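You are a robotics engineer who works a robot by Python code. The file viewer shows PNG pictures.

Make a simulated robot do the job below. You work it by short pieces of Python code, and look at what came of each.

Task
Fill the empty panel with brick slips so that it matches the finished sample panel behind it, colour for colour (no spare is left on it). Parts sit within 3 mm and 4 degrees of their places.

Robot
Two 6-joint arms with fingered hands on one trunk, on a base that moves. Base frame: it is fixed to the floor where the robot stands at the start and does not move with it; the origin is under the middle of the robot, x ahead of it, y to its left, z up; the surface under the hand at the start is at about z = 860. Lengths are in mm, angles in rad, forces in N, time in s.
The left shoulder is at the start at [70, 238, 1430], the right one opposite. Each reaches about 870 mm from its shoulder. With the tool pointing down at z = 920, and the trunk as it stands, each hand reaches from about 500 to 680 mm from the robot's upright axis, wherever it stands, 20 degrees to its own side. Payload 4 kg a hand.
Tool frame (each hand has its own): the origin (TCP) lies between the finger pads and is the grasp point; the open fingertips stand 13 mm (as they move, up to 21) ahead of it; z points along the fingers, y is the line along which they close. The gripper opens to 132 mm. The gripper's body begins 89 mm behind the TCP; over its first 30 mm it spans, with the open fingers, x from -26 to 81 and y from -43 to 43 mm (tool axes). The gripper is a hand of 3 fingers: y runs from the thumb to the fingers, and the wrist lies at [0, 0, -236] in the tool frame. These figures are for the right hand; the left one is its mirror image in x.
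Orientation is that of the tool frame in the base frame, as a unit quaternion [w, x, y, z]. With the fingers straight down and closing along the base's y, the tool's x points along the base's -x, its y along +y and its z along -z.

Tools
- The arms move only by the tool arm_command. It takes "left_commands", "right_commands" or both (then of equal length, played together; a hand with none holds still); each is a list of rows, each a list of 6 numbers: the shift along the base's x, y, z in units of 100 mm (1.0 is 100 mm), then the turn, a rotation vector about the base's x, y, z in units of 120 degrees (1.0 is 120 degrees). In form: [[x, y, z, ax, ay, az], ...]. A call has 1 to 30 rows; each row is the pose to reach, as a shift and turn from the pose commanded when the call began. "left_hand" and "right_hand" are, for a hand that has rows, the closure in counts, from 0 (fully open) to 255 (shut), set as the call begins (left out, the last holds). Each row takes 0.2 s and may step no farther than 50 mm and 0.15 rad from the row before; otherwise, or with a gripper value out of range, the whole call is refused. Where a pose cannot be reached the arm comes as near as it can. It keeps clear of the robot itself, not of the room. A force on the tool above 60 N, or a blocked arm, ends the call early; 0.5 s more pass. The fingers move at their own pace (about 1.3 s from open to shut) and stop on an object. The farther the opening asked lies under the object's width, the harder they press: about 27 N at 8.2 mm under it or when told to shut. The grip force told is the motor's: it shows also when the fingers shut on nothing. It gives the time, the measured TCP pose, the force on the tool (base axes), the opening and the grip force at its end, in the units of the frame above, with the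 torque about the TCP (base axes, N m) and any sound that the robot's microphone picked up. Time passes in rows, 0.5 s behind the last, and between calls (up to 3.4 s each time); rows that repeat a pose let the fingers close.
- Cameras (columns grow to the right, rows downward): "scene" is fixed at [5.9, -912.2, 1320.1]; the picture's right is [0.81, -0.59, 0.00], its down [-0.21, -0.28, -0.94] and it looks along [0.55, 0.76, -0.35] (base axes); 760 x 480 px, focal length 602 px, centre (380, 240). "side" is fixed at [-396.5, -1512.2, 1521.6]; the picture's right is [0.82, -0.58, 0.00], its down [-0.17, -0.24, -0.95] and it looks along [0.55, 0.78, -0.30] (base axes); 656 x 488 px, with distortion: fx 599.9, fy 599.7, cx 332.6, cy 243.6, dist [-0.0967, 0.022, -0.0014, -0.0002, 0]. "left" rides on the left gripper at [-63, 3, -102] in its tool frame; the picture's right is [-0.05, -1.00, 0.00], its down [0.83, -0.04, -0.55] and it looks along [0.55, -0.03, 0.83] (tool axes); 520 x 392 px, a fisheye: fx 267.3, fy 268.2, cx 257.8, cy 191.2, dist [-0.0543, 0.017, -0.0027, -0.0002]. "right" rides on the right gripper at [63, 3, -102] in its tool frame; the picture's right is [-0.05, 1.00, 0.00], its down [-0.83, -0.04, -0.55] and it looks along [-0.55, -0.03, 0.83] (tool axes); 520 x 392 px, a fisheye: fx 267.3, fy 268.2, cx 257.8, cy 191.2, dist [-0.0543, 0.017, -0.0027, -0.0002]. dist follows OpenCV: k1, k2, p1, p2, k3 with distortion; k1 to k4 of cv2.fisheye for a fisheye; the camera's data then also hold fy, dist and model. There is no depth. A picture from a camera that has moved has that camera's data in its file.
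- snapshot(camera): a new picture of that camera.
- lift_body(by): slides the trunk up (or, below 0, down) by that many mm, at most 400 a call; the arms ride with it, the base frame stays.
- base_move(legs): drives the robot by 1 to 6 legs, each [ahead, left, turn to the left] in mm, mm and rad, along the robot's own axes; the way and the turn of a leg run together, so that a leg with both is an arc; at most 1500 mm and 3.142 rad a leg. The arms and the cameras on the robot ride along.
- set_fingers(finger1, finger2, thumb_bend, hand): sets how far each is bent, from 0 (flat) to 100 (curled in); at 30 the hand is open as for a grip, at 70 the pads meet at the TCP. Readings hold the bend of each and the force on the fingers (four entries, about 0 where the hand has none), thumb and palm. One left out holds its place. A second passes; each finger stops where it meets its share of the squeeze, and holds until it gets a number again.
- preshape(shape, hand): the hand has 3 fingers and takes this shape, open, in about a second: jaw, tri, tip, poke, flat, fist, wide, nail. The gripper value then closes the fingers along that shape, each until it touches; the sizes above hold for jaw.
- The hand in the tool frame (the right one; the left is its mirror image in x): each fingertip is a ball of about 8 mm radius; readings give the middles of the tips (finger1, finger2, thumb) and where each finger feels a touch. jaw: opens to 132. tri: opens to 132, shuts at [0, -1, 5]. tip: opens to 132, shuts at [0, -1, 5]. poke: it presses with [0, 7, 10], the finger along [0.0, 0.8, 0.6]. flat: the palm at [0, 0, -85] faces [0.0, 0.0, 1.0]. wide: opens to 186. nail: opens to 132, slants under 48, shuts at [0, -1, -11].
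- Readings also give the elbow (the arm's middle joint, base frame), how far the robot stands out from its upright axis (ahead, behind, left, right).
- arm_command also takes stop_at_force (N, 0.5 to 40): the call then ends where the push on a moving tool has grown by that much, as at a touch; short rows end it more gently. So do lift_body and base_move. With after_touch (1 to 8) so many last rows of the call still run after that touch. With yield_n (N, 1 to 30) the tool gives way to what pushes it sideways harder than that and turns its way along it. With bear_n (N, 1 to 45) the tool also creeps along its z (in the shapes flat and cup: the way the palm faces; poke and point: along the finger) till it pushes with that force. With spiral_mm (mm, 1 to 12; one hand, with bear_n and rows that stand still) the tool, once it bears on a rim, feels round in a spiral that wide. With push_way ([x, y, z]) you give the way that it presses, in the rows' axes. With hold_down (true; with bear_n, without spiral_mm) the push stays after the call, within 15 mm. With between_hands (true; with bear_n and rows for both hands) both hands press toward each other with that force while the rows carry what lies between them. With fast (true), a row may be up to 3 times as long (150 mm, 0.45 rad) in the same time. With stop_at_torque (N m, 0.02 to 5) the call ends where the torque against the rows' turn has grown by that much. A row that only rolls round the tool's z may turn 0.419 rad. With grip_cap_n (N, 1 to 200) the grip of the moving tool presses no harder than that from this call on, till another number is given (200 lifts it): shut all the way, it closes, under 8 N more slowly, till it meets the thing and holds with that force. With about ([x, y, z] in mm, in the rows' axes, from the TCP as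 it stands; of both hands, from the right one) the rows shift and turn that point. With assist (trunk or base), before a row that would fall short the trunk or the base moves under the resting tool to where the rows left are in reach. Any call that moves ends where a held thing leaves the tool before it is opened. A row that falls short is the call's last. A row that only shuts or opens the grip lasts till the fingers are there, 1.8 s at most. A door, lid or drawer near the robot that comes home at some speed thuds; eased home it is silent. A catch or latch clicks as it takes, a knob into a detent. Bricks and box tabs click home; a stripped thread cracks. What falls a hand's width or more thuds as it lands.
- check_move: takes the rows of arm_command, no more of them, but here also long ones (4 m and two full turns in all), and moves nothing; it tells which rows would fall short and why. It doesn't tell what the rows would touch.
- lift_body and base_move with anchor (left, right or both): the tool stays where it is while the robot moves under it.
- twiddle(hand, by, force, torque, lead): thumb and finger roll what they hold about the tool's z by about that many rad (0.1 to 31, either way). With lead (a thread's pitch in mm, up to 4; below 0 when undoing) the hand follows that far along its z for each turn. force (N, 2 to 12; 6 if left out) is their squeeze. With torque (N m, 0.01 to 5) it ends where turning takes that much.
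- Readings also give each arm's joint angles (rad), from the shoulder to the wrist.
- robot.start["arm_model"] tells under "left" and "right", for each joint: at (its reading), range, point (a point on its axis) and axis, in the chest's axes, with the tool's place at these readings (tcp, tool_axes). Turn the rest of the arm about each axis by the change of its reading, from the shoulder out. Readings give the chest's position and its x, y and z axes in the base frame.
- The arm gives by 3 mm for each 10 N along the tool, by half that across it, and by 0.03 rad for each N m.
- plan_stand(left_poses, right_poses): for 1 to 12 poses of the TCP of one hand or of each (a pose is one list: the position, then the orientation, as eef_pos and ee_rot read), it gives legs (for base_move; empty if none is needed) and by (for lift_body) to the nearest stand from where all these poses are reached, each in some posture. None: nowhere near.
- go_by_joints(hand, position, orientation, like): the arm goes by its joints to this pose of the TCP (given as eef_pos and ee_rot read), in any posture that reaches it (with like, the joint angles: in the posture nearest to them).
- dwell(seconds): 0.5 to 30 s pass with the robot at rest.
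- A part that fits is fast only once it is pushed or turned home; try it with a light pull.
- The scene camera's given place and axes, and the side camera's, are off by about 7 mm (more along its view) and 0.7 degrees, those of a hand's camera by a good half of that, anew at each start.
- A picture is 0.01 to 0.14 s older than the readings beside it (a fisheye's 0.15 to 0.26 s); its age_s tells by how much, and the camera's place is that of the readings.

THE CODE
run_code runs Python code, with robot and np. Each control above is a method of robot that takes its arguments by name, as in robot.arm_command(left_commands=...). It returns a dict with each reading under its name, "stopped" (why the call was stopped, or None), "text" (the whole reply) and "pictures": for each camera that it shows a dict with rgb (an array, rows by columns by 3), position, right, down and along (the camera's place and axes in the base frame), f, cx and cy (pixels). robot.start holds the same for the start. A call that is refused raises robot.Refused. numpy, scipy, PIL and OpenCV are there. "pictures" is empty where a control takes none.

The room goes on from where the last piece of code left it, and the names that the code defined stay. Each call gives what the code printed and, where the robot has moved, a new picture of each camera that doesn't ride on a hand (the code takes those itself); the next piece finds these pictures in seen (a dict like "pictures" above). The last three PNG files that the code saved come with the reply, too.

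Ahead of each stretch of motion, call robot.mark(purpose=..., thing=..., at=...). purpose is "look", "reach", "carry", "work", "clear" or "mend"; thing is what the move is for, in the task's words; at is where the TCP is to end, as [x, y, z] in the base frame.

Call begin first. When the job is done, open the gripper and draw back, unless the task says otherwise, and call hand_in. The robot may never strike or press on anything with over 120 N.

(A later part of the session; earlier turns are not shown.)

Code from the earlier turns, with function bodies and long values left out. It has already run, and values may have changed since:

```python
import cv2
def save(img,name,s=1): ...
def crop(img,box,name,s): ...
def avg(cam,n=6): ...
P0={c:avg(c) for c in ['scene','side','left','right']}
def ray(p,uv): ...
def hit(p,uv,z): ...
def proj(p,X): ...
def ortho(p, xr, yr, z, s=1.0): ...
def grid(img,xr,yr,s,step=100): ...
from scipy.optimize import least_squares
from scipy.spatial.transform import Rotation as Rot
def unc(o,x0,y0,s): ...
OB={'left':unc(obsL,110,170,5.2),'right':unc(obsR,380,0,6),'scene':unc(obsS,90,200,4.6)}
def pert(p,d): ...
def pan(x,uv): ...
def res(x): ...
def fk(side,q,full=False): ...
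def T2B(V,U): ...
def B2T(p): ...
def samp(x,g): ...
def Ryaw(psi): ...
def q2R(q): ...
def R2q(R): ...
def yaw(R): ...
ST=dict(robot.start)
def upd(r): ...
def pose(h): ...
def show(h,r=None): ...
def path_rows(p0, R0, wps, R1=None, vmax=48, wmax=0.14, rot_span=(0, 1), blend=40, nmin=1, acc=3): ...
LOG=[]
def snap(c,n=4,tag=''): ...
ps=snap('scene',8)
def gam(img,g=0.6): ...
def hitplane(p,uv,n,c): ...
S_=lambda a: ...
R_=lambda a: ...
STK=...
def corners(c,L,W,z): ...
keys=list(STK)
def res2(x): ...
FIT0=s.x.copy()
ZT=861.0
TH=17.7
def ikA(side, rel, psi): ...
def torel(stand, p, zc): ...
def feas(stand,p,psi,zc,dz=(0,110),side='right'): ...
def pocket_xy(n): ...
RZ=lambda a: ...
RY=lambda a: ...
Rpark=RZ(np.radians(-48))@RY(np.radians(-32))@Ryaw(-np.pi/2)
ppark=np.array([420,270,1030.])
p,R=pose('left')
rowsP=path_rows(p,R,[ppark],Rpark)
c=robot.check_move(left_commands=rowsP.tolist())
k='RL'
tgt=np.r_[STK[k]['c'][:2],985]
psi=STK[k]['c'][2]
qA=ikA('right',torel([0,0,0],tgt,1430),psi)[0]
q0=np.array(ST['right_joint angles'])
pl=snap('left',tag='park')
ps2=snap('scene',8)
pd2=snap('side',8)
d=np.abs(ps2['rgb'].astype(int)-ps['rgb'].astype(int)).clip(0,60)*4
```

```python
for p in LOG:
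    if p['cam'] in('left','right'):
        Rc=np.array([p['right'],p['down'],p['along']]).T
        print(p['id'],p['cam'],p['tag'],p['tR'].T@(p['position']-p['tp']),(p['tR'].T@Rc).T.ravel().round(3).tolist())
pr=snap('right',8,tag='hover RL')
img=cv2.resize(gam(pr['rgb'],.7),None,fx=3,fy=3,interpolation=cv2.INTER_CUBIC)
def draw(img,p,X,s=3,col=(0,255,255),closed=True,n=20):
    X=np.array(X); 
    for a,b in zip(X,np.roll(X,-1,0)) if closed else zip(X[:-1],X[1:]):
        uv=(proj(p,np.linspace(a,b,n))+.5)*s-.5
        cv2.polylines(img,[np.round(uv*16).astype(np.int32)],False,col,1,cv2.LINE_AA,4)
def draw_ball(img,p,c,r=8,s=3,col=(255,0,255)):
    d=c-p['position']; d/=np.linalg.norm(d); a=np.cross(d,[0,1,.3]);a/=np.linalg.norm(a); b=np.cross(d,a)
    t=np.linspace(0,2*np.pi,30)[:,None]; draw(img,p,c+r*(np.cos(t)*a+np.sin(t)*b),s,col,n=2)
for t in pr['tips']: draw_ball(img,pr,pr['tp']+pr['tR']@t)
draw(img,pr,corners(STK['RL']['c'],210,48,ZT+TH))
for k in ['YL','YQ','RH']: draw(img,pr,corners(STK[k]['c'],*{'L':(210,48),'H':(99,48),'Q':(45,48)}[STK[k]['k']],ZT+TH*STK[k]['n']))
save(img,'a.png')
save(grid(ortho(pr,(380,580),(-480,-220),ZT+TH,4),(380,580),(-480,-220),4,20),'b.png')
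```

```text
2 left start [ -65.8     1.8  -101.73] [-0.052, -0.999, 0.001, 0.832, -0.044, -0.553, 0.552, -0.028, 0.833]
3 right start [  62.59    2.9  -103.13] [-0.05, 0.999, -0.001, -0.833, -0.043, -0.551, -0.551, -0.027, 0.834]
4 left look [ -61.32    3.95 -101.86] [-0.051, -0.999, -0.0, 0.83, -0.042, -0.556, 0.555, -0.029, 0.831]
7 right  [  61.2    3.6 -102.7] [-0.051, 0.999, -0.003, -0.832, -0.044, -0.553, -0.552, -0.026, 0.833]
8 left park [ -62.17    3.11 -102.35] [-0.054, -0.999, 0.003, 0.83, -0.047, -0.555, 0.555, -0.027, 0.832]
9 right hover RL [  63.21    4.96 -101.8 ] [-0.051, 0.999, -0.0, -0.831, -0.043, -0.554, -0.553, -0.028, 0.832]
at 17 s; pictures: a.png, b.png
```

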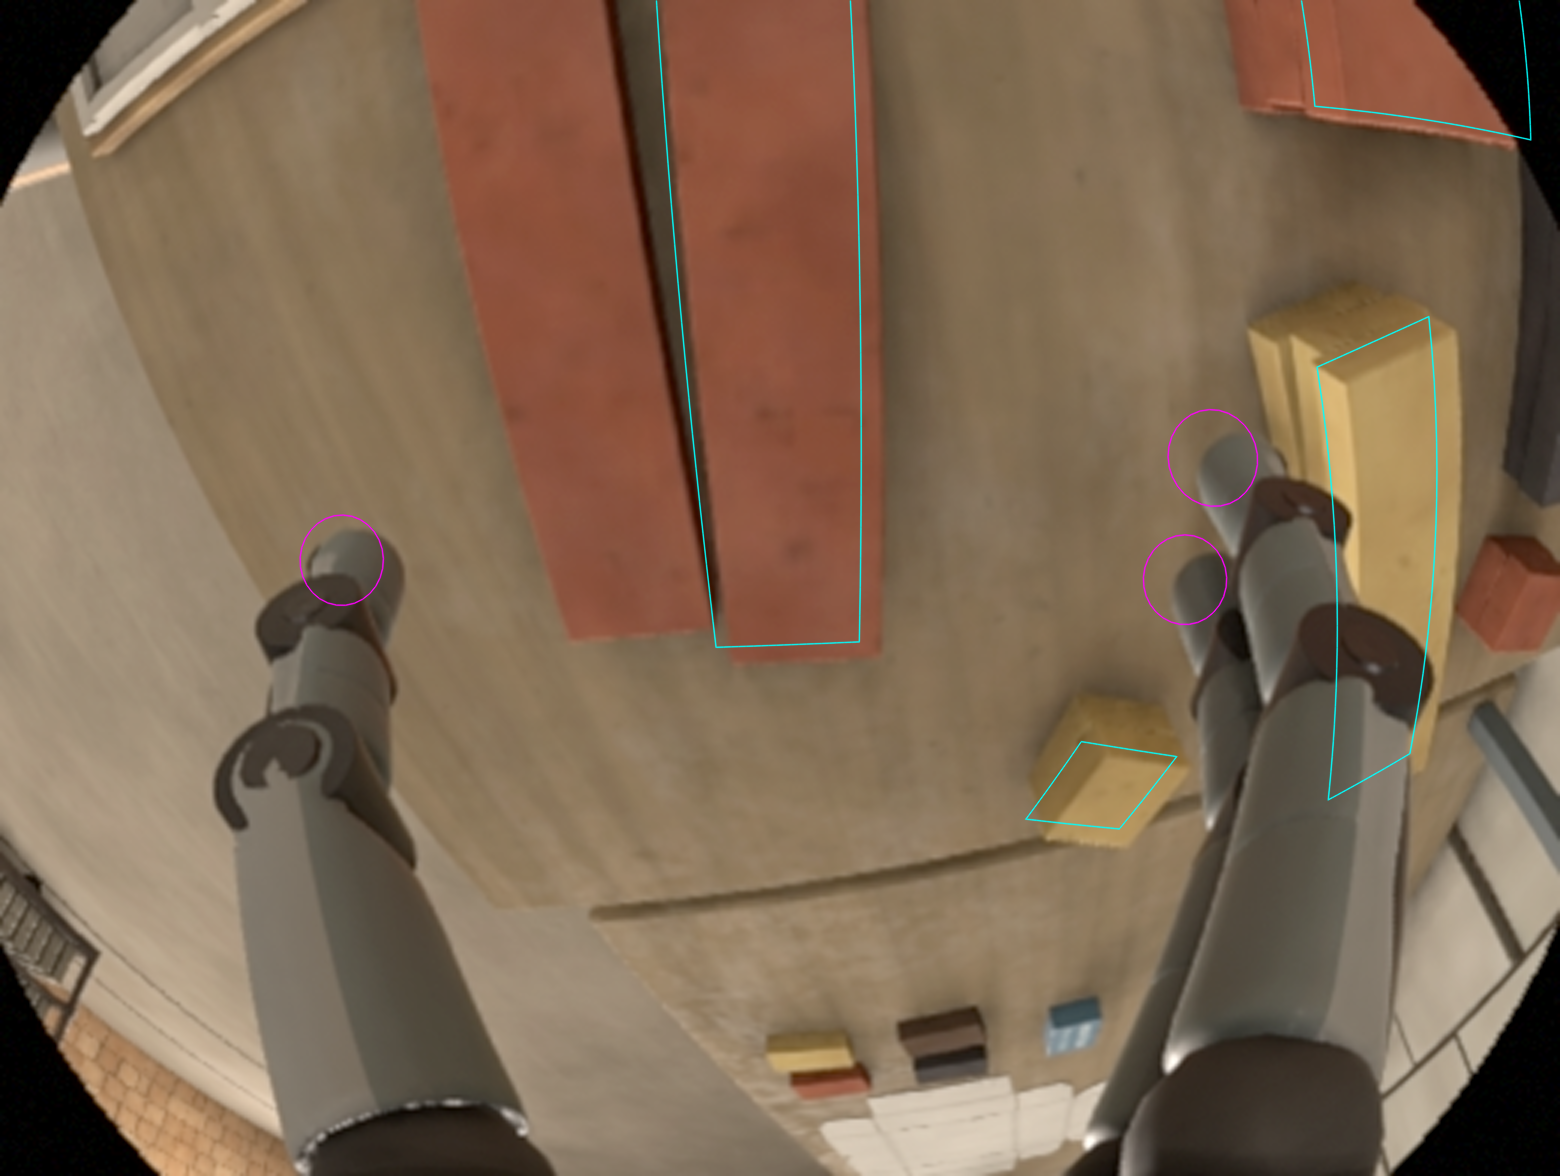

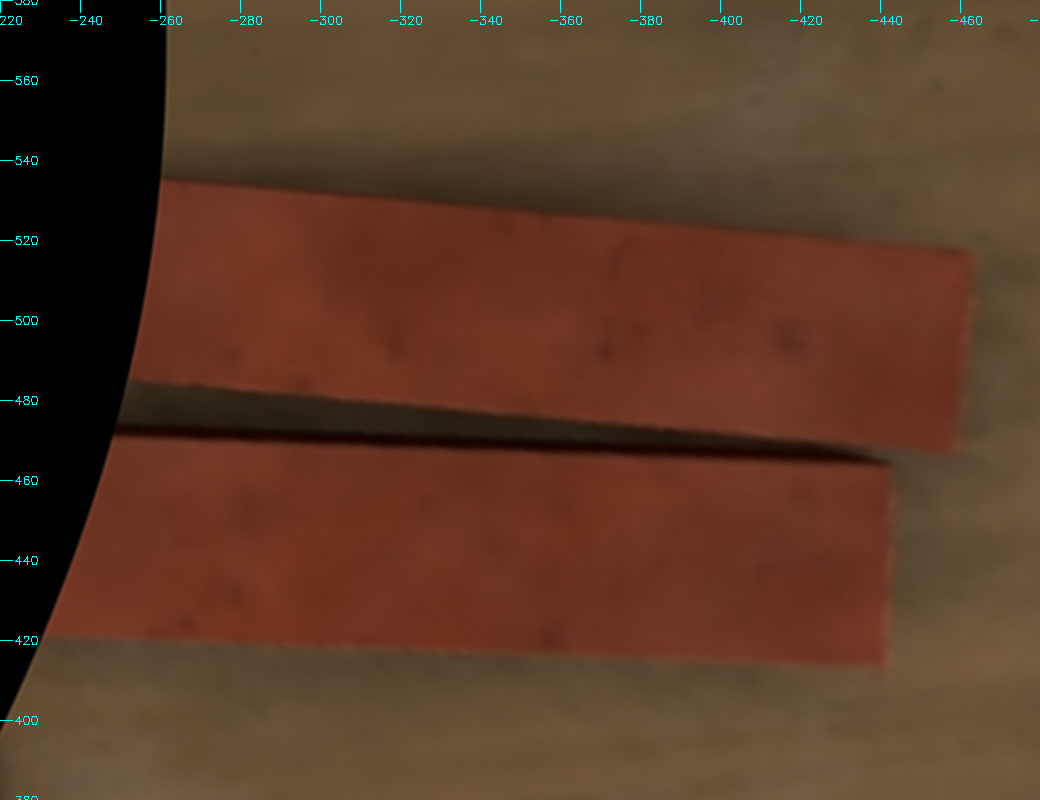

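```python
pl2=snap('left',6,tag='park2')
def flow(a,b,n=300):
    ga,gb=[cv2.cvtColor(x['rgb'],cv2.COLOR_RGB2GRAY) for x in(a,b)]
    pts=cv2.goodFeaturesToTrack(ga,n,0.02,6); p2,st,_=cv2.calcOpticalFlowPyrLK(ga,gb,pts,None,winSize=(15,15))
    return pts[st[:,0]==1,0],(p2-pts)[st[:,0]==1,0]
for a,b in [(LOG[3],LOG[7]),(LOG[8],pl2)]:
    pts,fl=flow(a,b); m=(pts[:,1]<135)&(pts[:,0]>100)&(pts[:,0]<440)
    X=hit(a,pts[m],875); print('flow',np.median(fl[m],0),'by picture pose',np.median(proj(b,X)-pts[m],0),'dpos',b['position']-a['position'],'deef',b['tp']-a['tp'])
print([ (p['position'],p['tp']) for p in LOG if p['tag']=='hover RL'])
def tipcrop(p,name):
    ims=[]
    for t in p['tips']:
        c=proj(p,p['tp']+p['tR']@t)[0]; x,y=int(c[0])-30,int(c[1])-30
        ims.append(cv2.resize(gam(p['rgb'],.7)[y:y+60,x:x+60],None,fx=8,fy=8,interpolation=cv2.INTER_CUBIC)); print(x,y)
    return np.hstack(ims)
save(np.vstack([tipcrop(LOG[3],''),tipcrop(LOG[4],'')]),'a.png')
```

```text
flow [-0.53  0.3 ] by picture pose [-0.73 -0.2 ] dpos [0.  0.3 0.9] deef [-1.6 -0.4  1.2]
flow [-0.45  0.78] by picture pose [-1.01  0.2 ] dpos [ 0.2  0.8 -0.8] deef [0.7 0.2 0.5]
[(array([ 508.6, -287.2, 1087.8]), array([ 497. , -349.7,  986.1])), (array([ 508.6, -287.2, 1087.8]), array([ 497. , -349.7,  986.1]))]
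375 120
366 161
86 154
80 117
90 158
372 153
at 17 s; pictures: a.png
```

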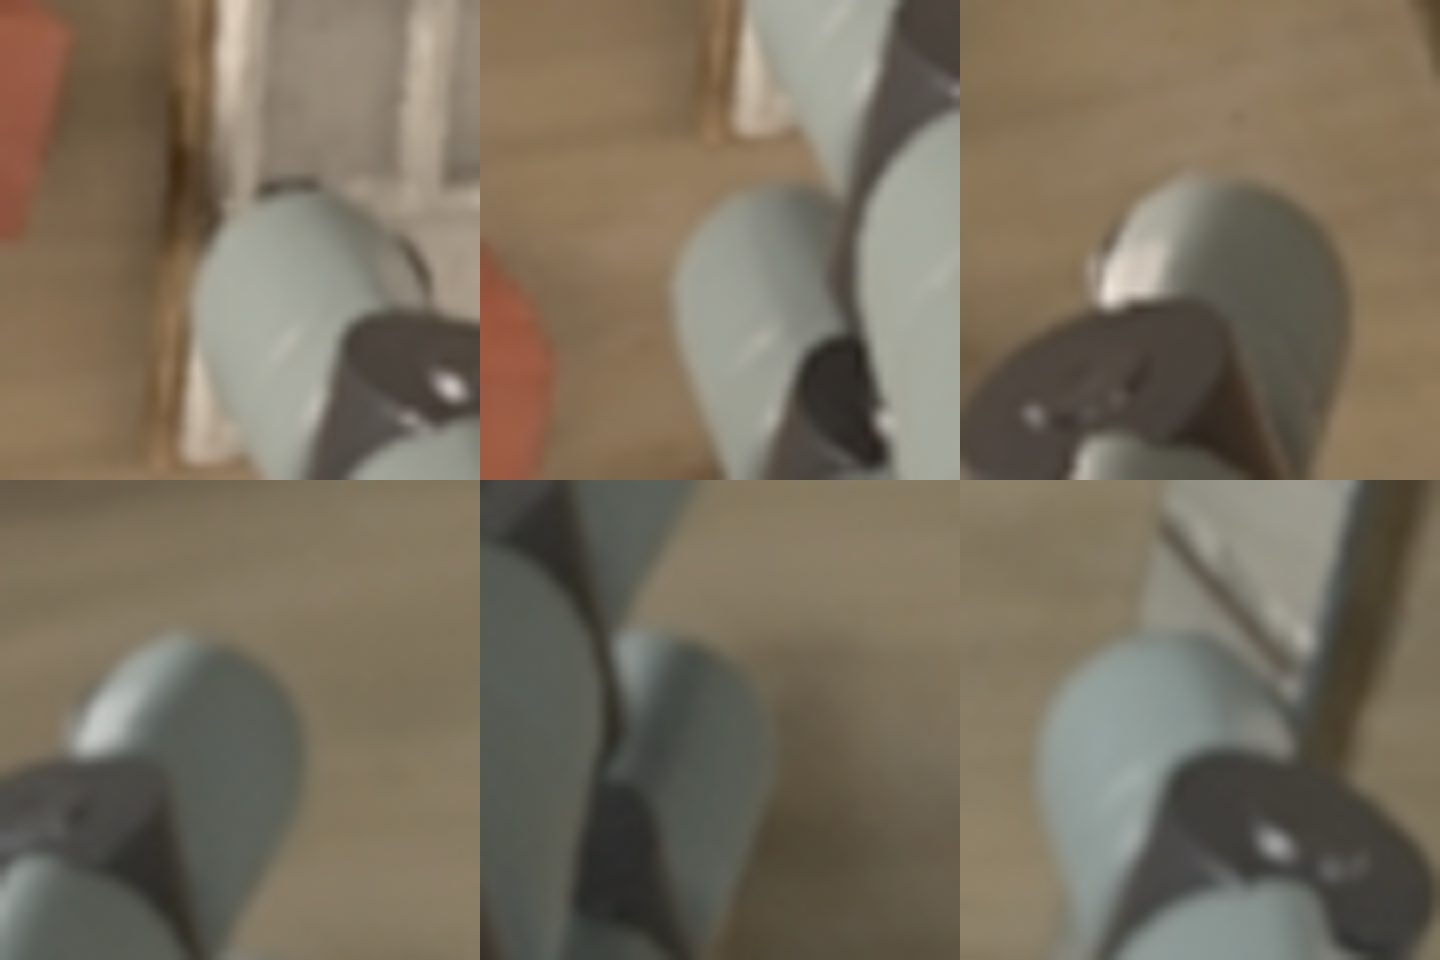

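```python
def orth(M): u,_,v=np.linalg.svd(M); return u@v
MN={}
for h in['left','right']:
    Ms=[p['tR'].T@np.array([p['right'],p['down'],p['along']]).T for p in LOG if p['cam']==h]
    MN[h]=(np.array([63. if h=='right' else -63.,3,-102]),orth(np.mean(Ms,0)))
def toolpose(p):
    t0,M=MN[p['cam']]; Rc=orth(np.array([p['right'],p['down'],p['along']]).T)
    R2=Rc@M.T; R=orth(R2+p['tR']); return (p['tp']+(p['position']-R@t0))/2,R
def camfrom(p,m,d=np.zeros(6),tool=None):
    tp,R=tool if tool is not None else toolpose(p); t0,M=MN[p['cam']]
    tp=tp+d[:3]; R=Rot.from_rotvec(d[3:]).as_matrix()@R
    Rc=R@Rot.from_rotvec(m[3:]).as_matrix()@M; q=dict(p)
    q['position']=tp+R@(t0+m[:3]); q['right'],q['down'],q['along']=Rc.T; q['tp']=tp; q['tR']=R
    return q
TIPO={'right':[((375,120),(0,0),[(195,310),(205,265),(230,222),(262,195)]),((366,161),(480,0),[(672,295),(682,250),(710,210),(745,190),(780,185)]),((86,154),(960,0),[(1350,320),(1342,268),(1315,218),(1275,188),(1225,176)])],
'left':[((80,117),(0,480),[(305,755),(297,712),(272,672),(235,647),(195,633)]),((90,158),(480,480),[(772,740),(765,700),(740,665),(700,640),(655,632)]),((372,153),(960,480),[(1037,775),(1045,720),(1072,672),(1115,642),(1160,633)])]}
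def tipres(p,m,rad,dz=0):
    q=camfrom(p,m,tool=(np.zeros(3),np.eye(3))); r=[]
    for (o,off,pts),c in zip(TIPO[p['cam']],p['tips']):
        d=ray(q,(np.array(pts)-off+.5)/8-.5+o); v=c+[0,0,dz]-q['position']
        r.append(np.linalg.norm(np.cross(d,v),axis=1)-rad)
    return np.concatenate(r)
H9=LOG[9]; f3=lambda a:(np.array(a,float)+.5)/3-.5
obs9=[('RL',1,[(732,662),(880,655)]),('YL',3,[(1350,378),(1457,332)]),('YL',0,[(1248,330),(1355,283)]),('YQ',2,[(1102,757),(1190,772),(1130,846),(1048,838)]),('RH',3,[(1345,117)]),('RH',0,[(1243,108)])]
obs4=[((2.5,2.5),(253,258)),((2.5,1.5),(232,157)),((2.5,.5),(222,46)),((2,1.5),(160,177)),((2,.5),(148,82)),((1,1.5),(50,222)),((1,.5),(38,142)),((.5,2.5),(28,322)),((.5,1.5),(13,250))]
obs8=[((2.5,2.5),(865,88)),((2,1.5),(706,54)),((1,1.5),(537,177)),((1,.5),(442,120)),((.5,1.5),(480,228)),((.5,2.5),(552,267)),((.5,.5),(379,183)),((.5,-.5),(288,142)),((-.5,2.5),(457,329)),((-.5,1.5),(396,304)),((-.5,.5),(307,275)),((-.5,-.5),(237,250)),((1,-.5),(320,65)),((1,-1.5),(213,20)),((.5,-1.5),(180,100)),((.5,-2.5),(93,73)),((-.5,-2.5),(87,197)),((-.5,-1.5),(156,217)),((-2.5,2.5),(348,405)),((-2.5,-2.5),(93,326))]
OBP={2:OB['left'],3:OB['right'],4:unc(obs4,0,0,2.5),8:unc(obs8,0,0,2)}
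ids=[2,3,4,8,9]
def res3(x,parts=False):
    r=[]; P=x[:6]; ml,mr,ds=x[6:12],x[12:18],x[18:24]; zt,t,W=x[24:27]; Ls=dict(zip('LHQ',x[27:30])); rad=x[54]
    C={i:camfrom(LOG[i],ml if LOG[i]['cam']=='left' else mr,x[55+6*j:61+6*j]) for j,i in enumerate(ids)}
    sc=pert(P0['scene'],ds)
    for i,(g,uv) in OBP.items(): r.append((proj(C[i],pan(P,g))-uv).ravel()/1.0)
    r.append((proj(sc,pan(P,OB['scene'][0]))-OB['scene'][1]).ravel()/.8)
    def near(cam,k,z,pts,w):
        uv=proj(cam,corners(x[30+3*keys.index(k):33+3*keys.index(k)],Ls[STK[k]['k']],W,z))
        return np.concatenate([(uv-p)[np.argmin(((uv-p)**2).sum(1))]/w for p in pts]) if len(pts) else np.zeros(0)
    r.append(np.concatenate([near(sc,k,zt+t*STK[k]['n'],S_(STK[k]['s']),.6) for k in keys]))
    r.append(np.concatenate([near(C[3],k,zt+t*STK[k]['n'],R_(STK[k]['r']),.8) for k in keys]))
    r.append(np.concatenate([near(sc,k,zt,S_(STK[k]['b']),1.3) for k in keys if STK[k]['b']]))
    r.append(np.concatenate([near(C[9],k,zt+t*n,f3(pts),1. if n==STK[k]['n'] else 2) for k,n,pts in obs9]))
    r.append(tipres(LOG[3],mr,rad)/.5); r.append(tipres(LOG[4],ml,rad)/.5)
    for m in(ml,mr): r.append(m/[2.5,2.5,2.5,.005,.005,.005])
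    r.append(ds/[5,5,5,.009,.009,.009]); r.append([(rad-8)/.4,(zt-860)/2])
    r.append((x[55:].reshape(-1,6)/[.8,.8,.8,.0015,.0015,.0015]).ravel())
    return r if parts else np.concatenate(r)
x0=np.r_[FIT0,8,np.zeros(6*len(ids))]; x0[6:18]=0
s=least_squares(res3,x0,x_scale='jac',loss='soft_l1')
sd=np.sqrt(np.diag(np.linalg.inv(s.jac.T@s.jac)))
print('panel',s.x[:6],s.x[3],'dims',s.x[24:30],'rad',s.x[54]); print(s.x[6:24].reshape(3,6)*[1,1,1,57.3,57.3,57.3]); print('sd',sd[12:18]*[1,1,1,57.3,57.3,57.3])
print([round(float(np.sqrt(np.mean(np.square(a)))),2) for a in res3(s.x,True)]); print(s.x[55:].reshape(-1,6)*[1,1,1,57.3,57.3,57.3])
print(s.x[30:54].reshape(-1,3))
FIT1=s.x.copy()
```

```text
panel [412.76  89.48 878.9    0.11 112.4   61.93] 0.10685042366869152 dims [861.29  17.64  47.9  209.67  99.17  45.26] rad 8.030366945895198
[[-0.98 -2.22  1.99  0.41  0.43 -0.58]
 [ 1.25 -2.58  2.82  0.26  0.32  0.01]
 [ 3.87  1.3  -2.08  0.18  0.81 -0.24]]
sd [0.51 0.54 0.74 0.16 0.16 0.12]
[0.81, 0.41, 1.03, 1.39, 0.92, 1.01, 1.55, 0.91, 0.83, 0.4, 0.57, 1.28, 0.88, 0.78, 0.46, 0.8]
[[ 0.47 -0.   -0.51  0.01 -0.05  0.04]
 [ 0.05  0.38  0.51  0.02  0.   -0.02]
 [ 0.5   0.47 -0.06  0.02 -0.02  0.03]
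 [-0.84 -1.14  1.37 -0.09 -0.01  0.  ]
 [-0.44 -0.13 -2.32  0.02  0.03  0.01]]
[[ 499.06 -349.33   -0.1 ]
 [ 704.55 -448.91    0.32]
 [ 816.   -315.94    0.07]
 [ 692.16 -259.08    1.63]
 [ 916.65 -184.04    0.08]
 [ 932.61 -413.68   -0.15]
 [ 829.11 -481.77   -0.23]
 [ 601.73 -533.1    -0.43]]
at 17 s; pictures: none, as the robot has not moved
```

```python
from scipy.ndimage import map_coordinates,gaussian_filter1d
x0=FIT1.copy(); x0[30+3*keys.index('YQ')+2]+=np.pi/2
s=least_squares(res3,x0,x_scale='jac',loss='soft_l1'); print('with YQ turned',s.cost,s.x[24:30],'before',least_squares(res3,FIT1,x_scale='jac',loss='soft_l1').cost)
FIT1=s.x.copy(); PAN0=FIT1[:6].copy(); H0=PAN0[3]
MOUNT={'left':FIT1[6:12].copy(),'right':FIT1[12:18].copy()}; SC=pert(P0['scene'],FIT1[18:24])
for i,k in enumerate(keys): STK[k]['c']=FIT1[30+3*i:33+3*i].copy()
DIM={'L':(211.,48.),'H':(98.5,48.),'Q':(42.5,48.)}
def cam(p): return camfrom(p,MOUNT[p['cam']])
def sample(p,uv):
    if 'f32' not in p: p['f32']=p['rgb'].astype(np.float32)
    sh=uv.shape[:-1]; u=uv.reshape(-1,2).astype(np.float32)
    return np.stack([map_coordinates(p['f32'][:,:,c],[u[:,1],u[:,0]],order=1,mode='nearest') for c in range(3)],-1).reshape(*sh,3)
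def inimg(p,uv,mg=3):
    h,w=p['rgb'].shape[:2]; ok=(uv[...,0]>mg)&(uv[...,0]<w-1-mg)&(uv[...,1]>mg)&(uv[...,1]<h-1-mg)
    if p.get('model')=='fisheye': ok&=np.hypot(uv[...,0]-259.5,uv[...,1]-195.5)<280
    return ok
def colclass(c):
    r,g,b=c[...,0]+1,c[...,1]+1,c[...,2]+1
    return {'R':(r/g>1.65)&(r>45),'Y':(g/b>1.65)&(r/g<1.45)&(r>85),'K':(r/b<1.28)&(g/r<1.06)&(r<85)}
def edge_pts(p,A,B,nrm,col,rng=5.,n=24,trim=4.):
    # strongest colour step across the 3D edge A-B; nrm points out of the slip
    l=np.linalg.norm(B-A); t=np.linspace(trim/l,1-trim/l,n)[:,None]; X=A+t*(B-A)
    u0=proj(p,X); tg=proj(p,X+(B-A)/l*.5)-u0; tg/=np.linalg.norm(tg,axis=1,keepdims=True)
    nn=np.c_[-tg[:,1],tg[:,0]]; nn*=np.sign(((proj(p,X+nrm*.5)-u0)*nn).sum(1))[:,None]
    ss=np.arange(-rng-3,rng+3.01,.25); uv=u0[:,None]+ss[None,:,None]*nn[:,None]
    pr=np.mean([sample(p,uv+k*tg[:,None]) for k in(-1,0,1)],0); ok=inimg(p,uv).all(1)
    g=np.linalg.norm(gaussian_filter1d(pr,2.5,axis=1,order=1),axis=2)*4
    out=[]
    for i in range(n):
        if not ok[i]: continue
        gi=g[i].copy(); gi[:12]=0; gi[-12:]=0
        if col: gi[12:]*=colclass(pr[i,:-12])[col]
        j=int(np.argmax(gi))
        if gi[j]<2.5 or g[i,j-1]>g[i,j] or g[i,j+1]>g[i,j]: continue
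        d=(g[i,j-1]-g[i,j+1])/(2*(g[i,j-1]-2*g[i,j]+g[i,j+1])-1e-9)
        out.append((t[i,0],*(u0[i]+(ss[j]+d*.25)*nn[i]),*nn[i],gi[j]))
    return np.array(out).reshape(-1,6)
def rect3(x):
    # x: cx,cy,yaw,z,L,W,pitch(about the width axis),roll(about the long axis)
    R=RZ(x[2])@Rot.from_rotvec([x[6],x[7],0]).as_matrix()
    return np.array([np.array([x[0],x[1],x[3]])+R@[j*x[5]/2,i*x[4]/2,0] for i,j in [(1,-1),(1,1),(-1,1),(-1,-1)]])
def fit_rect(p,x0,col,sig,rngs=(8,4,2.5),edges=(0,1,2,3),ret=False):
    x0=np.array(x0,float); x=x0.copy(); sig=np.array(sig,float)
    for rng in rngs:
        C=rect3(x); E=[]
        for e in edges:
            A,B=C[e],C[(e+1)%4]; nrm=(A+B)/2-C.mean(0); nrm/=np.linalg.norm(nrm)
            E.append((e,edge_pts(p,A,B,nrm,col,rng,n=int(np.clip(np.linalg.norm(B-A)/3,14,50)))))
        def rs(y,parts=False):
            C=rect3(y); r=[]
            for e,o in E:
                if len(o)==0: r.append(np.zeros(0)); continue
                r.append(((proj(p,C[e]+o[:,:1]*(C[(e+1)%4]-C[e]))-o[:,1:3])*o[:,3:5]).sum(1)/.5)
            return r if parts else np.concatenate(r+[(y-x0)/sig])
        x=least_squares(rs,x,loss='cauchy',x_scale=sig).x
    info=[(e,len(a),round(float(np.median(a))*.5,2),round(float(np.median(abs(a)))*.5,2)) for (e,o),a in zip(E,rs(x,True)) if len(a)]
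    return x,info,E
def overlay(p,rects=(),E=(),s=3,g=.75,box=None,name='a.png',lines=()):
    img=cv2.resize(gam(p['rgb'],g),None,fx=s,fy=s,interpolation=cv2.INTER_CUBIC)
    for C in rects: draw(img,p,C,s)
    for C in lines: draw(img,p,C,s,(255,0,255),closed=False)
    for e,o in E:
        for u in o[:,1:3]: cv2.circle(img,tuple(np.round(((u+.5)*s-.5)*16).astype(int).tolist()),24,(0,255,0),-1,cv2.LINE_AA,4)
    if box: img=img[box[1]*s:box[3]*s,box[0]*s:box[2]*s]
    save(img,name)
q=cam(pr)
xa,ia,Ea=fit_rect(q,[*STK['RL']['c'],ZT+TH,211,48,0,0],'R',[9,9,.1,.01,.01,3,1e-4,1e-4])
xb,ib,Eb=fit_rect(q,[440,-331,-0.035,ZT+TH,211,48,0,0],'R',[9,9,.1,.01,.01,3,1e-4,1e-4])
print(xa,xa[2],ia,'\n',xb,xb[2],ib)
overlay(q,[rect3(xa),rect3(xb)],Ea+Eb,box=(100,0,400,260),s=4)
q=dict(SC); q['rgb']=ps2['rgb']; q.pop('f32',None)
overlay(q,[rect3(xa),rect3(xb)],box=(320,290,510,420),s=7,name='b.png')
```

```text
with YQ turned 106.78746604168505 [861.49  17.54  48.49 209.61  99.    43.68] before 118.58150976541909
[ 497.34 -350.08   -0.09  878.7   211.     49.96   -0.     -0.  ] -0.08952335335830422 [(1, 47, -0.02, 0.15), (2, 16, 0.03, 0.22), (3, 47, 0.01, 0.08)] 
 [ 439.27 -330.66   -0.04  878.7   211.     50.11    0.     -0.  ] -0.03551944355423179 [(1, 45, 0.02, 0.07), (2, 16, -0.0, 0.34), (3, 49, -0.02, 0.23)]
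at 17 s; pictures: a.png, b.png
```

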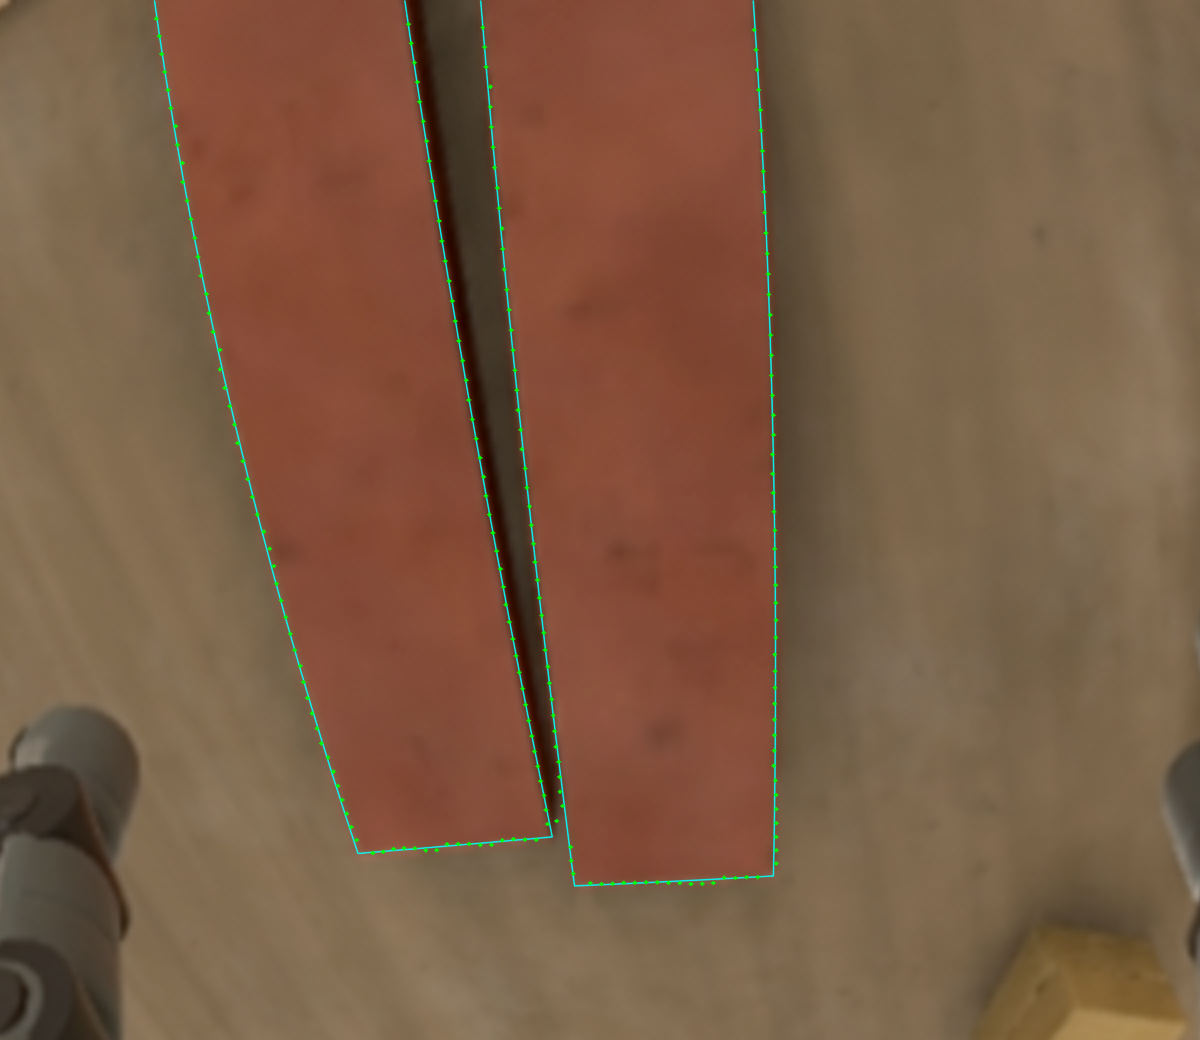

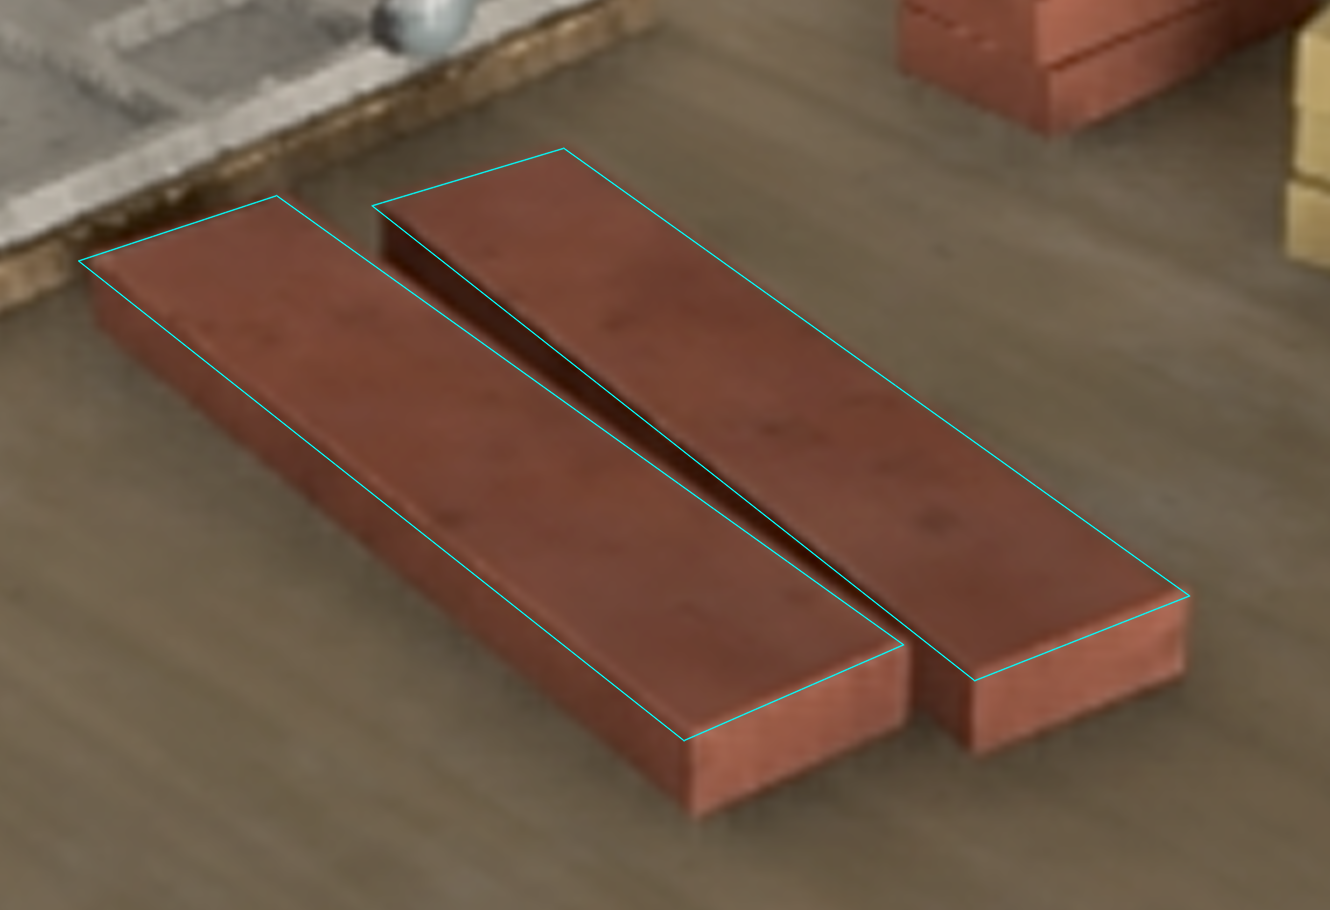

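```python
DIM={'L':(212.5,50.),'H':(100.5,50.),'Q':(44.3,50.)}
def cur():
    p=snap('right',5); return cam(p)
def counts(gap): return int(round(255*(1-gap/132)))
def arm(rows,**kw):
    r=upd(robot.arm_command(right_commands=np.array(rows).tolist(),**kw)); show('right')
    for k in r:
        if 'sound' in k or 'heard' in k: print('SOUND',k,r[k])
    extra=[l for l in r['text'].split('\n') if not l.startswith(('t:','left','right','trunk','robot x','stands','chest'))]
    if extra: print('TEXT',extra)
    return r
q=cam(pr); psi=xb[2]-0.02
ey=np.array([np.cos(psi),np.sin(psi),0]); groove=np.array([469.1,-332.0,0])
tgt=groove-38*ey+[0,0,914]
robot.mark(purpose='mend',thing='long red brick slip that slid off its stack: draw it clear of the other',at=(tgt-[0,0,17]).round(0).tolist())
rows=path_rows(q['tp'],q['tR'],[tgt+[8,0,25],tgt],Ryaw(psi),nmin=6)
r=arm(rows,right_hand=counts(60)); print(ST['right_fingertips'],ST['right_bend'])
q=cur(); print(q['tp'],yaw(q['tR']))
xa2,ia,Ea=fit_rect(q,xa,'R',[9,9,.1,.01,.01,3,1e-4,1e-4]); xb2,ib,Eb=fit_rect(q,xb,'R',[9,9,.1,.01,.01,3,1e-4,1e-4])
print(xa2,xa2[2],ia,'\n',xb2,xb2[2],ib)
tips=q['tp']+q['tips']@q['tR'].T; print(tips)
img=cv2.resize(gam(q['rgb'],.7),None,fx=3,fy=3,interpolation=cv2.INTER_CUBIC)
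for t in tips: draw_ball(img,q,t)
for x in(xa2,xb2): draw(img,q,rect3(x))
save(img,'a.png')
```

```text
right t 18.4 pos [ 432.4 -327.3  913.9] yaw -0.059 tilt [1.46 1.37] F [-0.7, -0.5, -0.3] T [0.04, 0.01, -0.02] gap 63.0 grip 0.1 q [0.047, 0.298, 0.0, 1.7, 0.304, -1.738, 0.098] stop None
[[12.4, 36.9, 4.8], [-12.2, 37.0, 5.0], [-0.2, -42.4, 3.3]] [53.0, 53.0, 49.0]
[ 432.68 -327.52  914.01] -0.05954996914292423
[ 499.96 -348.23   -0.09  878.7   211.     50.24   -0.     -0.  ] -0.09069234754379284 [(0, 4, -1.47, 1.47), (1, 29, 0.1, 0.28), (2, 16, -0.11, 0.12), (3, 38, -0.01, 0.14)] 
 [ 441.47 -329.66   -0.04  878.7   211.     49.93   -0.     -0.  ] -0.037326894768122586 [(1, 45, 0.02, 0.08), (2, 16, -0.01, 0.1), (3, 46, -0.02, 0.15)]
[[ 470.25 -317.34  909.24]
 [ 468.89 -341.9   909.04]
 [ 390.34 -325.2   910.67]]
at 18 s; pictures: scene, side, a.png
```

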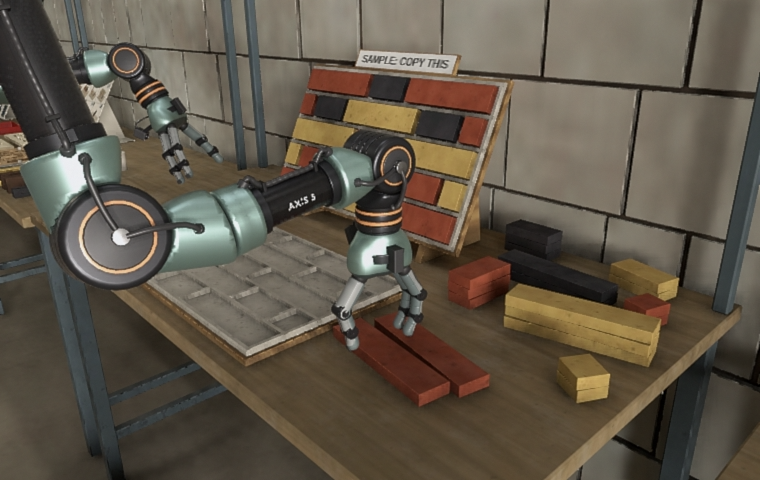

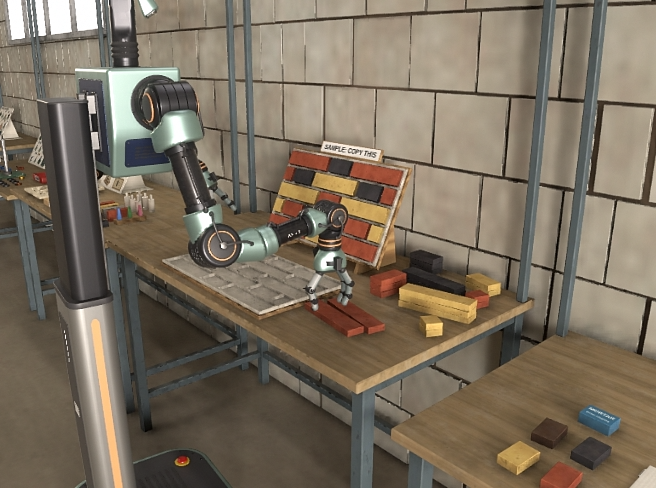

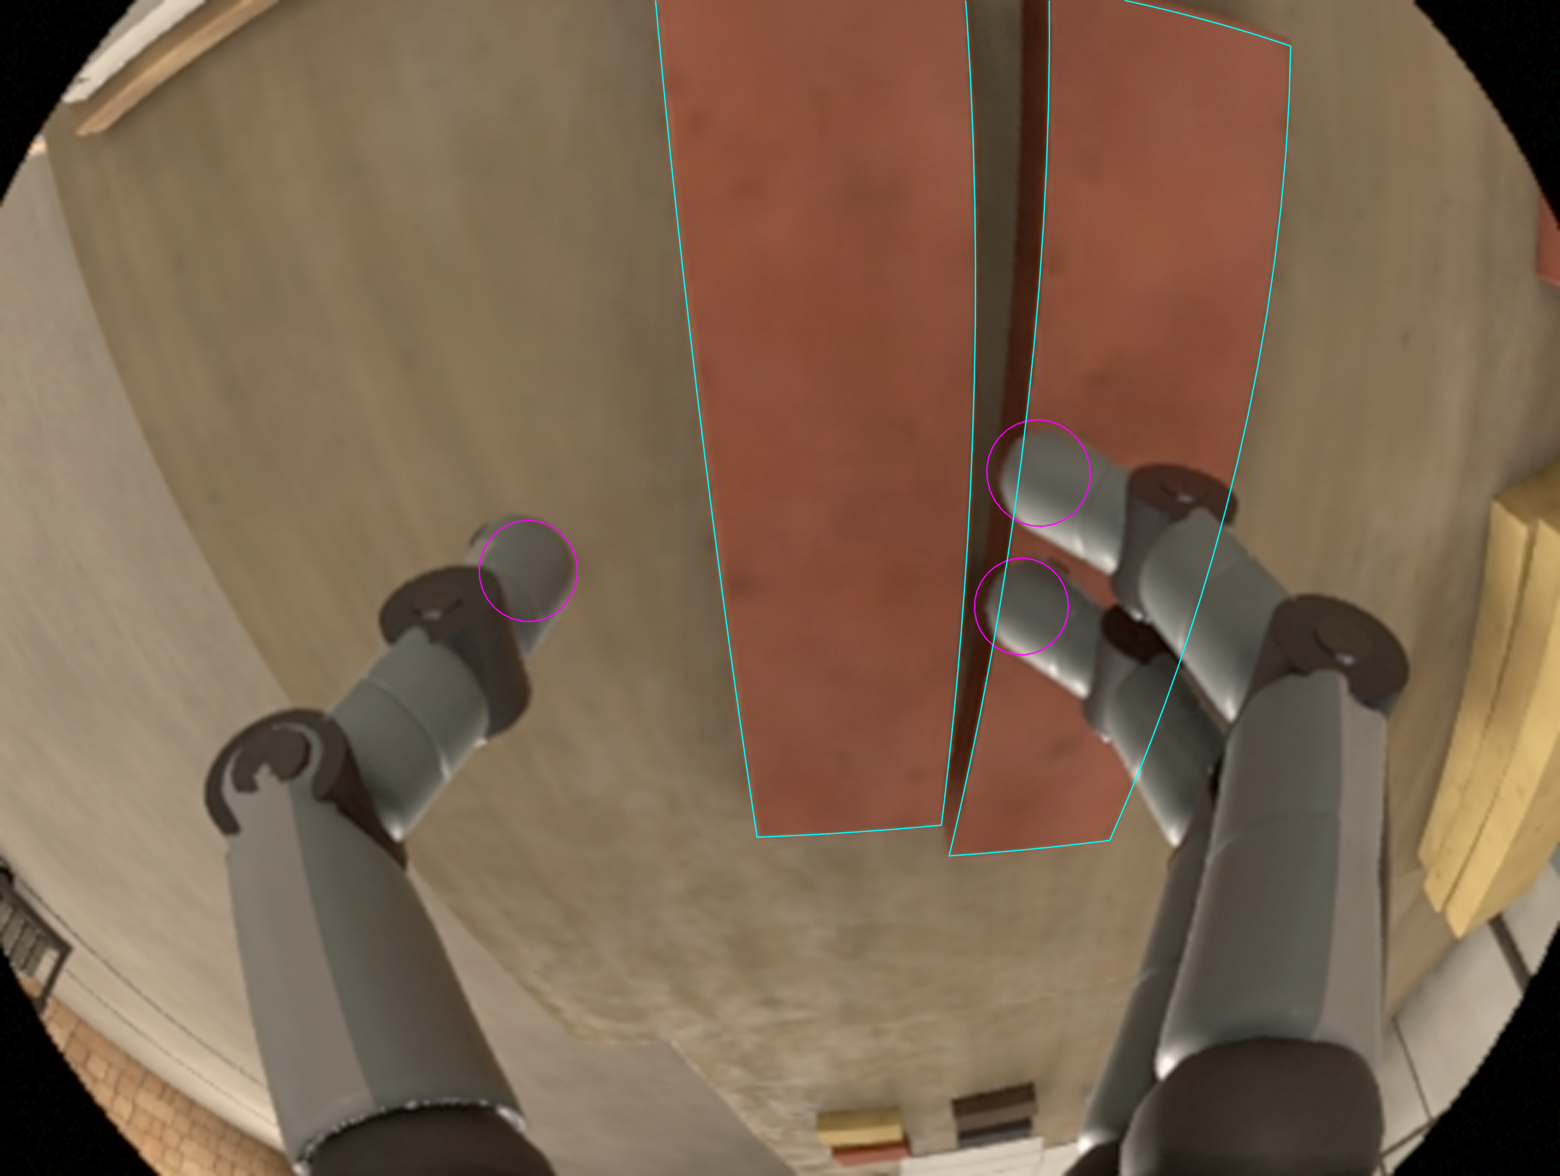

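```python
z0=q['tp'][2]
zs=[-5,-10,-15,-18,-20,-21.5,-23,-24.5,-26,-27.5,-29,-30.5]
r=arm([[0.005,0,z/100,0,0,0] for z in zs],stop_at_force=2.5)
print(r['text'])
q=cur(); print(q['tp'])
xa3,ia,Ea=fit_rect(q,xa2,'R',[9,9,.1,3,.01,.05,1e-4,1e-4]); xb3,ib,Eb=fit_rect(q,np.r_[xb2[:5],50,0,0],'R',[9,9,.1,3,.01,.05,1e-4,1e-4])
print(xa3,xa3[2],ia,'\n',xb3,xb3[2],ib)
tips=q['tp']+q['tips']@q['tR'].T; print(tips)
img=cv2.resize(gam(q['rgb'],.7),None,fx=3,fy=3,interpolation=cv2.INTER_CUBIC)
for t in tips: draw_ball(img,q,t)
for x in(xa3,xb3): draw(img,q,rect3(x))
save(img,'a.png')
```

```text
right t 20.9 pos [ 430.5 -328.7  890. ] yaw -0.059 tilt [4.28 1.29] F [0.9, -0.6, 2.0] T [0.04, -0.06, -0.02] gap 60.5 grip 0.1 q [0.04, 0.283, 0.0, 1.635, 0.286, -1.667, 0.077] stop stopped in row 10 (right hand): the force on the tool changed by as much as was asked; the commanded pose now lies on the row's line, as far along as the tool got
TEXT ["stopped in row 10 (right hand): the force on the tool changed by as much as was asked; the commanded pose now lies on the row's line, as far along as the tool got"]
t: 20.9
left_eef_pos: [423.6, 269.4, 1031.8]
left_ee_rot: [0.112, 0.878, -0.39, 0.253]
left_force: [0.0, -0.4, 0.7]
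left_torque: [-0.03, -0.02, 0.05]
left_finger_gap: 132.0
left_grasp_force: 0.1
left_shape: jaw
left_bend: [30.0, 30.0, 30.0]
left_finger forces: [0.0, 0.0, 0.0, 0.1, 0.0, 0.1]
left_fingertips: [[-12.2, 73.8, 4.9], [11.7, 73.6, 4.9], [0.4, -75.9, 4.0]]
left_joint angles: [-0.272, 0.813, 0.0, 2.152, 1.023, -1.199, -2.023]
left_elbow: [41.8, 469.7, 1211.4]
right_eef_pos: [430.5, -328.7, 890.0]
right_ee_rot: [0.001, 0.728, 0.686, 0.002]
right_force: [0.9, -0.6, 2.0]
right_torque: [0.04, -0.06, -0.02]
right_finger_gap: 60.5
right_grasp_force: 0.1
right_shape: jaw
right_bend: [52.0, 52.0, 52.0]
right_finger forces: [0.6, 0.6, 0.1, 0.0, 0.1, 0.1]
right_fingertips: [[11.5, 38.4, 4.9], [-11.9, 38.7, 5.0], [-0.3, -38.4, 4.1]]
right_touch: [[11.5, 34.9, 12.4], [-12.4, 35.2, 11.9], -]
right_joint angles: [0.04, 0.283, 0.0, 1.635, 0.286, -1.667, 0.077]
right_elbow: [114.3, -325.3, 1124.3]
right joints allow a turn about the tool's z of: [2.793, -2.967]
trunk travel left (down, up): [-875.0, 65.0]
robot x, y, heading: [1.7, 1.5, -0.001]
stands out: [501.0, 235.0, 550.0, 385.0]
chest position: [2.2, 0.6, 1430.2]
chest axes: [[1.0, 0.0, -0.0016], [0.0, 1.0, -0.0004], [0.0016, 0.0004, 1.0]]
stopped in row 10 (right hand): the force on the tool changed by as much as was asked; the commanded pose now lies on the row's line, as far along as the tool got
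[ 430.78 -328.76  889.49]
[ 498.91 -348.07   -0.09  878.45  211.     50.22   -0.      0.  ] -0.09285904425456487 [(0, 2, -2.42, 2.42), (1, 29, 0.03, 0.14), (2, 16, -0.08, 0.16), (3, 35, 0.01, 0.12)] 
 [ 440.55 -329.62   -0.04  878.2   211.     50.      0.      0.  ] -0.038422538455175965 [(1, 39, -0.02, 0.17), (2, 16, -0.01, 0.15), (3, 45, -0.0, 0.11)]
[[ 469.82 -319.59  884.73]
 [ 468.72 -342.96  884.62]
 [ 392.45 -326.75  885.26]]
at 21 s; pictures: scene, side, a.png
```

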